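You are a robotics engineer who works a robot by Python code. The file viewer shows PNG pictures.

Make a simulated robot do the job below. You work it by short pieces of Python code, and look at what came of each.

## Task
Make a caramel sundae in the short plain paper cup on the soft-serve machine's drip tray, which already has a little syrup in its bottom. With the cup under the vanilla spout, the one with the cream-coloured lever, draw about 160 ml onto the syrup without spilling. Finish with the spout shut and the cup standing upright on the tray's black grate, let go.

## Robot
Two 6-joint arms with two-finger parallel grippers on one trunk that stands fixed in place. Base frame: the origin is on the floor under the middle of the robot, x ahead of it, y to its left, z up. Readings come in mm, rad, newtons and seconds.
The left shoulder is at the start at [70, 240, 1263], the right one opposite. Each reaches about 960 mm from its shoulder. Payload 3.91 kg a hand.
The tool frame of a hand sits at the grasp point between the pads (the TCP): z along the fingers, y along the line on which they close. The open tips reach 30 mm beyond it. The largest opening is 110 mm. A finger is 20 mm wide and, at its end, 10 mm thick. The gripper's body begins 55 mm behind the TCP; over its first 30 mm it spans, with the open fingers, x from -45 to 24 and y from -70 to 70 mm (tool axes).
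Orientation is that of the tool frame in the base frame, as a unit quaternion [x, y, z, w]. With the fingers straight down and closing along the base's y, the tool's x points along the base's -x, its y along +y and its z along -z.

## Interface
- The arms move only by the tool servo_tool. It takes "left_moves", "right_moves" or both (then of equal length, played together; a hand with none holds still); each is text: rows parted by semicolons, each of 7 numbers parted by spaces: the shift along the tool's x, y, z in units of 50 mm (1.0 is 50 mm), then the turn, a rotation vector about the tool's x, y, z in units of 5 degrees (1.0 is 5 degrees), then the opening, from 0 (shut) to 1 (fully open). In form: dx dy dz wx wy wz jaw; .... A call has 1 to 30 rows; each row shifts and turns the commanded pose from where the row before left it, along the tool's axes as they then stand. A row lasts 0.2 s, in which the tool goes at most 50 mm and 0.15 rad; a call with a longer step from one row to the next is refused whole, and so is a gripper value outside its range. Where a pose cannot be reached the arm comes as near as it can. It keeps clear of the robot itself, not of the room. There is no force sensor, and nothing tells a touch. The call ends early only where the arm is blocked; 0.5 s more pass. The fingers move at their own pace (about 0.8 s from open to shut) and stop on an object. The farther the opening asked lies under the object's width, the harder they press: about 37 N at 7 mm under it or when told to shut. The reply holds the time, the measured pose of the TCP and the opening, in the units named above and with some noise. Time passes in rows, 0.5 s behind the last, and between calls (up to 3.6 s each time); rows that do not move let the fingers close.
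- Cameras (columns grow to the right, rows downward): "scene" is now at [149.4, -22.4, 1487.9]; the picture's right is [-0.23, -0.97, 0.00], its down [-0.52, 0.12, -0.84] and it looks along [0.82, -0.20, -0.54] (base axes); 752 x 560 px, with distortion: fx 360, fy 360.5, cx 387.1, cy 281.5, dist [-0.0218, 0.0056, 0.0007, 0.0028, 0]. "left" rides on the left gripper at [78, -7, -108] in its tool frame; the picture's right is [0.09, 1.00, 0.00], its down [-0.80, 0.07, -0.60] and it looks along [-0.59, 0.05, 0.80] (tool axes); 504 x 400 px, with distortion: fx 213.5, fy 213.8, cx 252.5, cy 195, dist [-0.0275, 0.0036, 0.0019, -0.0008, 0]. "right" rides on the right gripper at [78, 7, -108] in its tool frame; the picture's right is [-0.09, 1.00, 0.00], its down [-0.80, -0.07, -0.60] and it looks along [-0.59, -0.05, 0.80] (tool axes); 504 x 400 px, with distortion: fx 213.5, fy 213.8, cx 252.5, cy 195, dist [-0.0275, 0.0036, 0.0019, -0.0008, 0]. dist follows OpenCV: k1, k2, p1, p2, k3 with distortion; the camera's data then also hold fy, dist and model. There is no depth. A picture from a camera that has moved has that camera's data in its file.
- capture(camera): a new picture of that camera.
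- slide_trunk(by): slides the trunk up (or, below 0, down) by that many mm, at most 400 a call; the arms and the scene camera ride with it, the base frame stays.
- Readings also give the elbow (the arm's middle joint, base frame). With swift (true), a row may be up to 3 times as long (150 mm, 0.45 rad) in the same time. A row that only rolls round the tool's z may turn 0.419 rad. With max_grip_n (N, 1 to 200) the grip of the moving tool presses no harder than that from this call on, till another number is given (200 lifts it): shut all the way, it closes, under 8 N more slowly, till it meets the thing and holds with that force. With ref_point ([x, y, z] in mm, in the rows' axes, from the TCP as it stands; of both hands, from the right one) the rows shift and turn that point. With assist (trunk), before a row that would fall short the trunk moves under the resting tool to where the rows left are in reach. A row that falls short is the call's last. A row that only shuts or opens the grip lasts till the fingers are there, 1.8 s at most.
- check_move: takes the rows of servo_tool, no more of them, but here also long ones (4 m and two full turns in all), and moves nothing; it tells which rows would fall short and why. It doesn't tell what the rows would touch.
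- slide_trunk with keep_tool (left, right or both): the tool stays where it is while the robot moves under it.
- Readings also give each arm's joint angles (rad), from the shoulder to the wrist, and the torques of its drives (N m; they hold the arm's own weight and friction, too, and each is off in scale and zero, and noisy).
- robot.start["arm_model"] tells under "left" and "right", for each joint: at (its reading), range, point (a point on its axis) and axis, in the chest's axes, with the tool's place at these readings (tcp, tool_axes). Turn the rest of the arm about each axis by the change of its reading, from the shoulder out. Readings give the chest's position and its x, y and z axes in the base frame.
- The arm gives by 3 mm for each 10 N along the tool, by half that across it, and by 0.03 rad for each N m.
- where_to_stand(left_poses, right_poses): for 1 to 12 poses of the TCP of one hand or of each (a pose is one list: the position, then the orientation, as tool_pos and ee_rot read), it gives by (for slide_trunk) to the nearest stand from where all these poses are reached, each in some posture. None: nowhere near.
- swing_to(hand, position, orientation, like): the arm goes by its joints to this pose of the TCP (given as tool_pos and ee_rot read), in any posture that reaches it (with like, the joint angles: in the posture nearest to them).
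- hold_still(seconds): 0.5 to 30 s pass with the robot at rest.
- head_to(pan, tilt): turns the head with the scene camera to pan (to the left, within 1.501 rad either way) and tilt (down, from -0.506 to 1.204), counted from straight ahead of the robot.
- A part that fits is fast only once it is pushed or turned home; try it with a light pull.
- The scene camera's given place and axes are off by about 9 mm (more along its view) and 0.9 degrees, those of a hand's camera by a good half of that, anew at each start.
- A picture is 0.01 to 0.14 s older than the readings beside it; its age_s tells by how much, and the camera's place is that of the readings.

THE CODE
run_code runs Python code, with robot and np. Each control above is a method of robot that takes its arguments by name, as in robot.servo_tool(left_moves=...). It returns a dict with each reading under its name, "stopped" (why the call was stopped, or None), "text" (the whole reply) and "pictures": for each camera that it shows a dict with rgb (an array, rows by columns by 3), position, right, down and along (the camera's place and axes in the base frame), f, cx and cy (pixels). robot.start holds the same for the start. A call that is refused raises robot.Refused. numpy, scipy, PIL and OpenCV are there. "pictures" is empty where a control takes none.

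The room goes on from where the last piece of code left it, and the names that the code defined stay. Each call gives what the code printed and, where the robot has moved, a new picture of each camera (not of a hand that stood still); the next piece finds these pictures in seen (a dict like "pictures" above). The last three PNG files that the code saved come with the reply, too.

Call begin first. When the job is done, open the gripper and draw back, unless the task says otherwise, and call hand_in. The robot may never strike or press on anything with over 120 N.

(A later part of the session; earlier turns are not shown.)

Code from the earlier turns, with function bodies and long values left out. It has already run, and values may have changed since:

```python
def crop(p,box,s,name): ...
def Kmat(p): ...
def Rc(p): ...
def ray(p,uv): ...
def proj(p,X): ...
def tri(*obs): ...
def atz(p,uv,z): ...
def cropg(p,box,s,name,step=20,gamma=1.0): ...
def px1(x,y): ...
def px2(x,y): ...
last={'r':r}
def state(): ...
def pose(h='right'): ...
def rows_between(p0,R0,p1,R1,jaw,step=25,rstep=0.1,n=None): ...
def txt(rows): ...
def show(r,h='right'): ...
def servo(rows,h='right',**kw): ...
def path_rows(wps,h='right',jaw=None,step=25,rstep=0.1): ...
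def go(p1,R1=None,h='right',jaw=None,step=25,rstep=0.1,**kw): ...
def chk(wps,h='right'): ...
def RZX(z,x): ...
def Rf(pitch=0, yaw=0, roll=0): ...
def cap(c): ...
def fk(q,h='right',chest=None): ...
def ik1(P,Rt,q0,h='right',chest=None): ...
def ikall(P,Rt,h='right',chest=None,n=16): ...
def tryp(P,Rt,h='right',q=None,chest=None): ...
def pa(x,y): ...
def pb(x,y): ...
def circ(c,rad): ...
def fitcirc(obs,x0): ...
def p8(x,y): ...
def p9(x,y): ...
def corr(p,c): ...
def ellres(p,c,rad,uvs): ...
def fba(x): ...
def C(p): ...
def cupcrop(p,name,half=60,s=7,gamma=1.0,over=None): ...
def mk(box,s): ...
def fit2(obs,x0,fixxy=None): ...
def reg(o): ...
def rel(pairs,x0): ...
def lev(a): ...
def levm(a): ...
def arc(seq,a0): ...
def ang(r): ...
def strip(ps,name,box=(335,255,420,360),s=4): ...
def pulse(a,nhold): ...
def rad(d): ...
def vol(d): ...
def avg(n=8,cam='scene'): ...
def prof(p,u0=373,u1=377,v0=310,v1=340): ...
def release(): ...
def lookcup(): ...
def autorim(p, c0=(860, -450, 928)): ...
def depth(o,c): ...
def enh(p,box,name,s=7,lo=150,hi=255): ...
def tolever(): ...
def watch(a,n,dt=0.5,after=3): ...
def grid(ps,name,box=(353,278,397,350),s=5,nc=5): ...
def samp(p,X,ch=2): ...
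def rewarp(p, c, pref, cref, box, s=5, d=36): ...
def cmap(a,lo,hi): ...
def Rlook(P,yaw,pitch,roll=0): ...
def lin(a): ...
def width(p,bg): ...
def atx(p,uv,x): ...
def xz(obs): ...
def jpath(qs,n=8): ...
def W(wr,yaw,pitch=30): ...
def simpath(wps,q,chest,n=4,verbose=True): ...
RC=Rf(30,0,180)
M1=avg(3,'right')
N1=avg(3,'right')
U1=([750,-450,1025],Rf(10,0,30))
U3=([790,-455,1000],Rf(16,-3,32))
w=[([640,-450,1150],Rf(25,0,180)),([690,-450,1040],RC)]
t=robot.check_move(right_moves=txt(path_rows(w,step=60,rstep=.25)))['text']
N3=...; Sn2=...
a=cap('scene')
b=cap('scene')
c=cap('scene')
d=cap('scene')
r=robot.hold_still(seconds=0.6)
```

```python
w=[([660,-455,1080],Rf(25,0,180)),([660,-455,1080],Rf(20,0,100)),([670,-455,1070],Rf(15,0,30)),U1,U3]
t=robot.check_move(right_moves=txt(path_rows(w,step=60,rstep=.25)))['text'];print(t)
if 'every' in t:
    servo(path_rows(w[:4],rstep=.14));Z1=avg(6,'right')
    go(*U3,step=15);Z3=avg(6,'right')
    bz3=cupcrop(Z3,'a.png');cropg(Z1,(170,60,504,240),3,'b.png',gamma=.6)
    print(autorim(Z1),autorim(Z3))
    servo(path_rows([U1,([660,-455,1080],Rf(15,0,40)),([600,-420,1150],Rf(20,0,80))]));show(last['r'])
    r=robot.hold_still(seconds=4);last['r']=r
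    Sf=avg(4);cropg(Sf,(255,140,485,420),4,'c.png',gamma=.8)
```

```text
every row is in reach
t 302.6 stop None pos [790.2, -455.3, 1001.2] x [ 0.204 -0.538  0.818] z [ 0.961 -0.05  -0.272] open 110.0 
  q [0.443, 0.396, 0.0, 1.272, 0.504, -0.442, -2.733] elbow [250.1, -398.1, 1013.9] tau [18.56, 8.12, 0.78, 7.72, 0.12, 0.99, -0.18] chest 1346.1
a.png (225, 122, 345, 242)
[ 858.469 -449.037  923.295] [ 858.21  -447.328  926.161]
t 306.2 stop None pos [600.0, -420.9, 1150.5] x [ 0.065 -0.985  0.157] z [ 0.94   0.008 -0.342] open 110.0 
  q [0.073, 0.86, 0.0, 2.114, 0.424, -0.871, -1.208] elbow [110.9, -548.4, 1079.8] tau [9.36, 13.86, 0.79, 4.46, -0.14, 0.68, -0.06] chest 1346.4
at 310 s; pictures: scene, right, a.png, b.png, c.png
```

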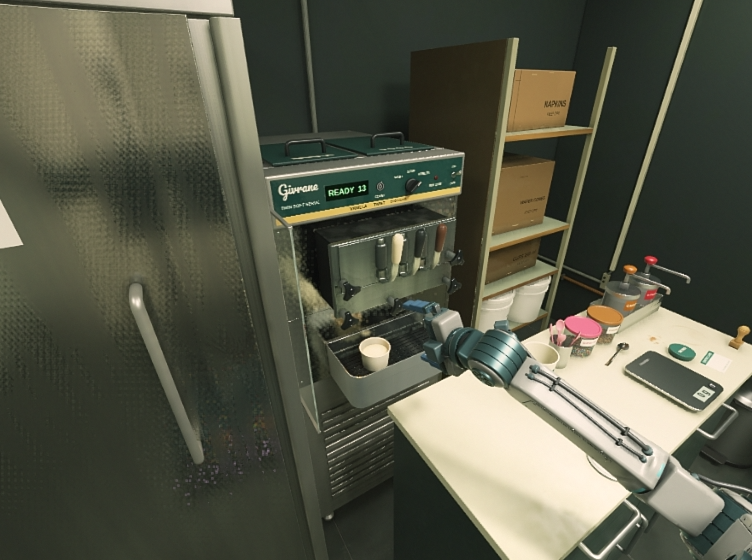

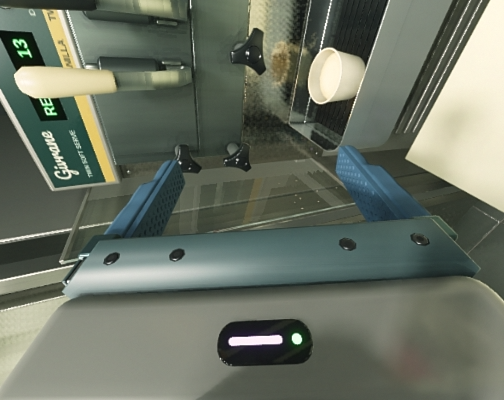

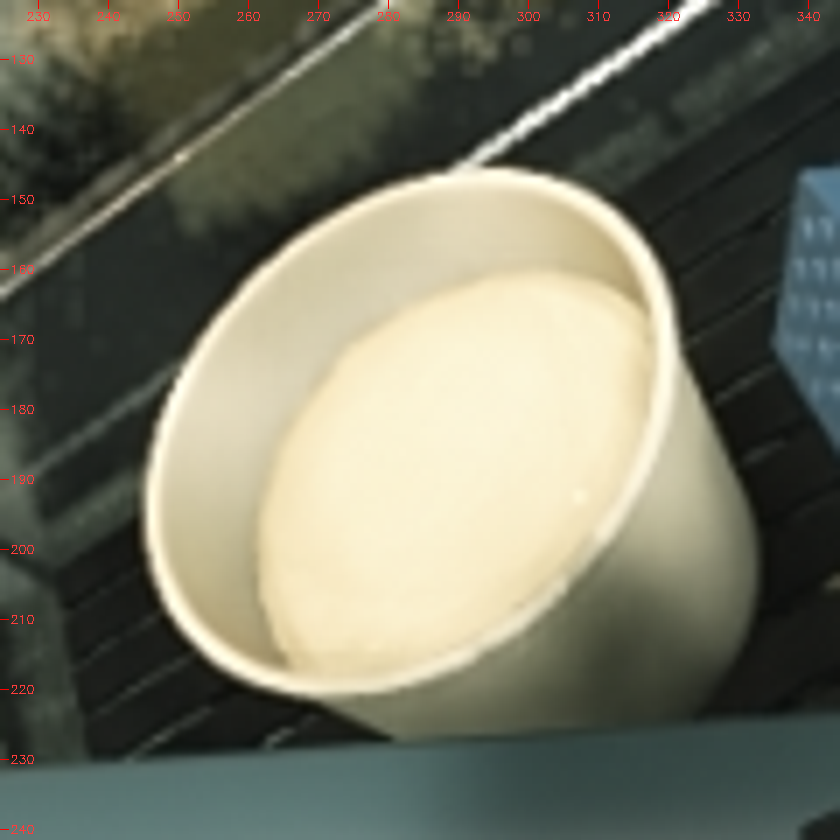

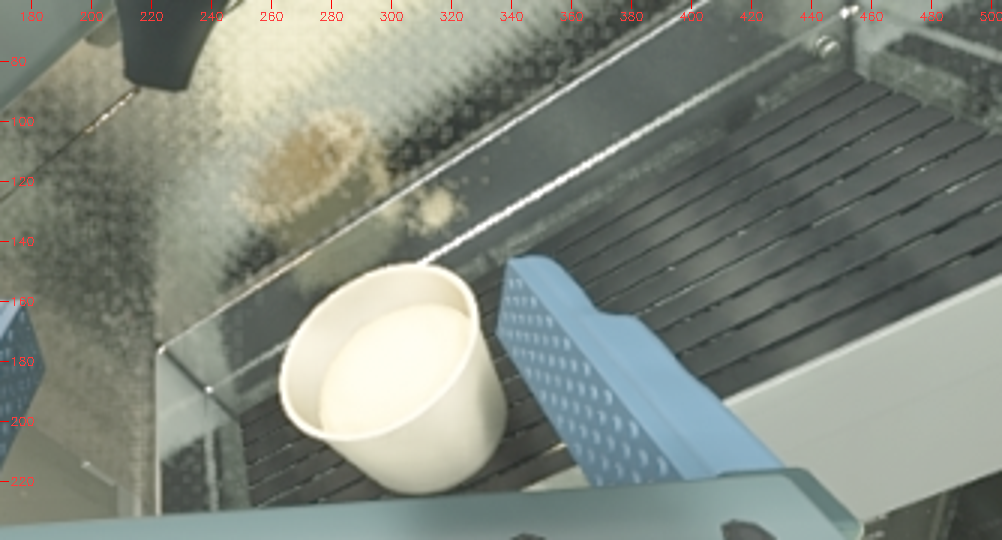

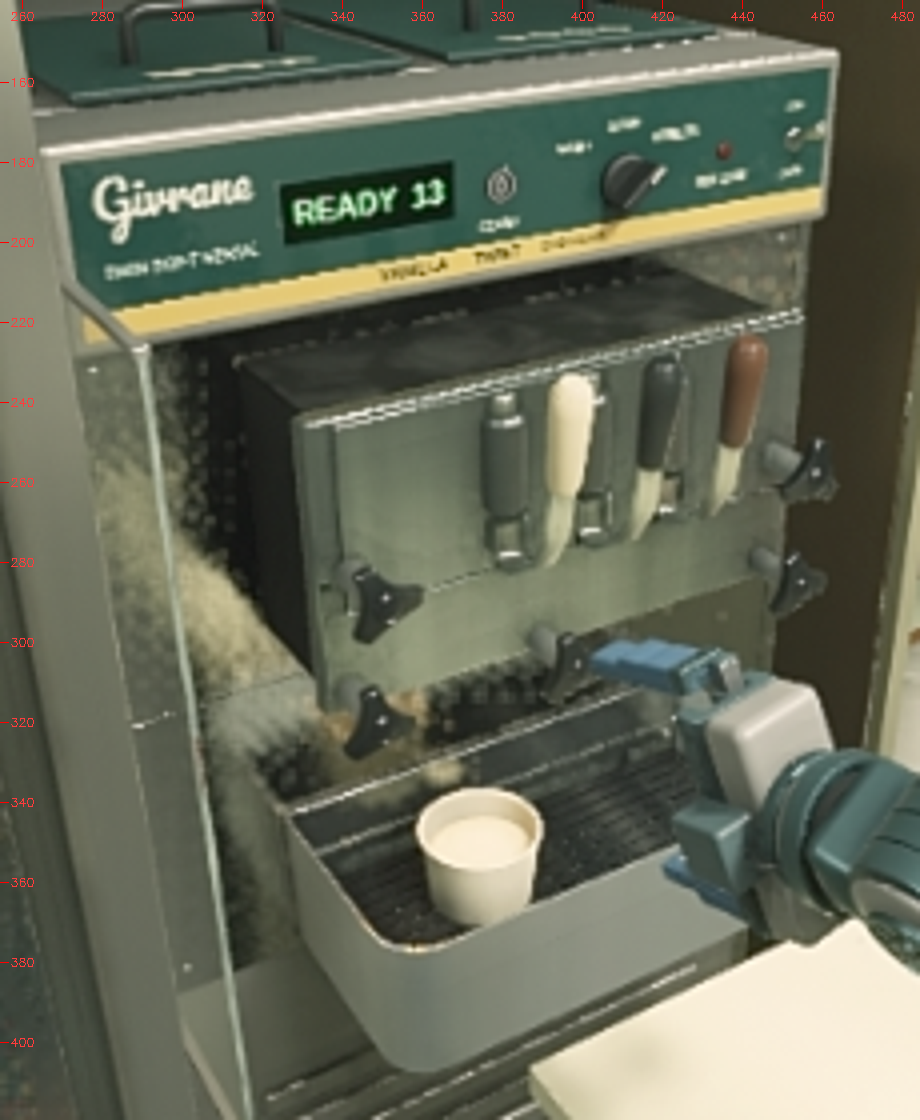

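Request:
hand_in()

```text
Handed in.
```

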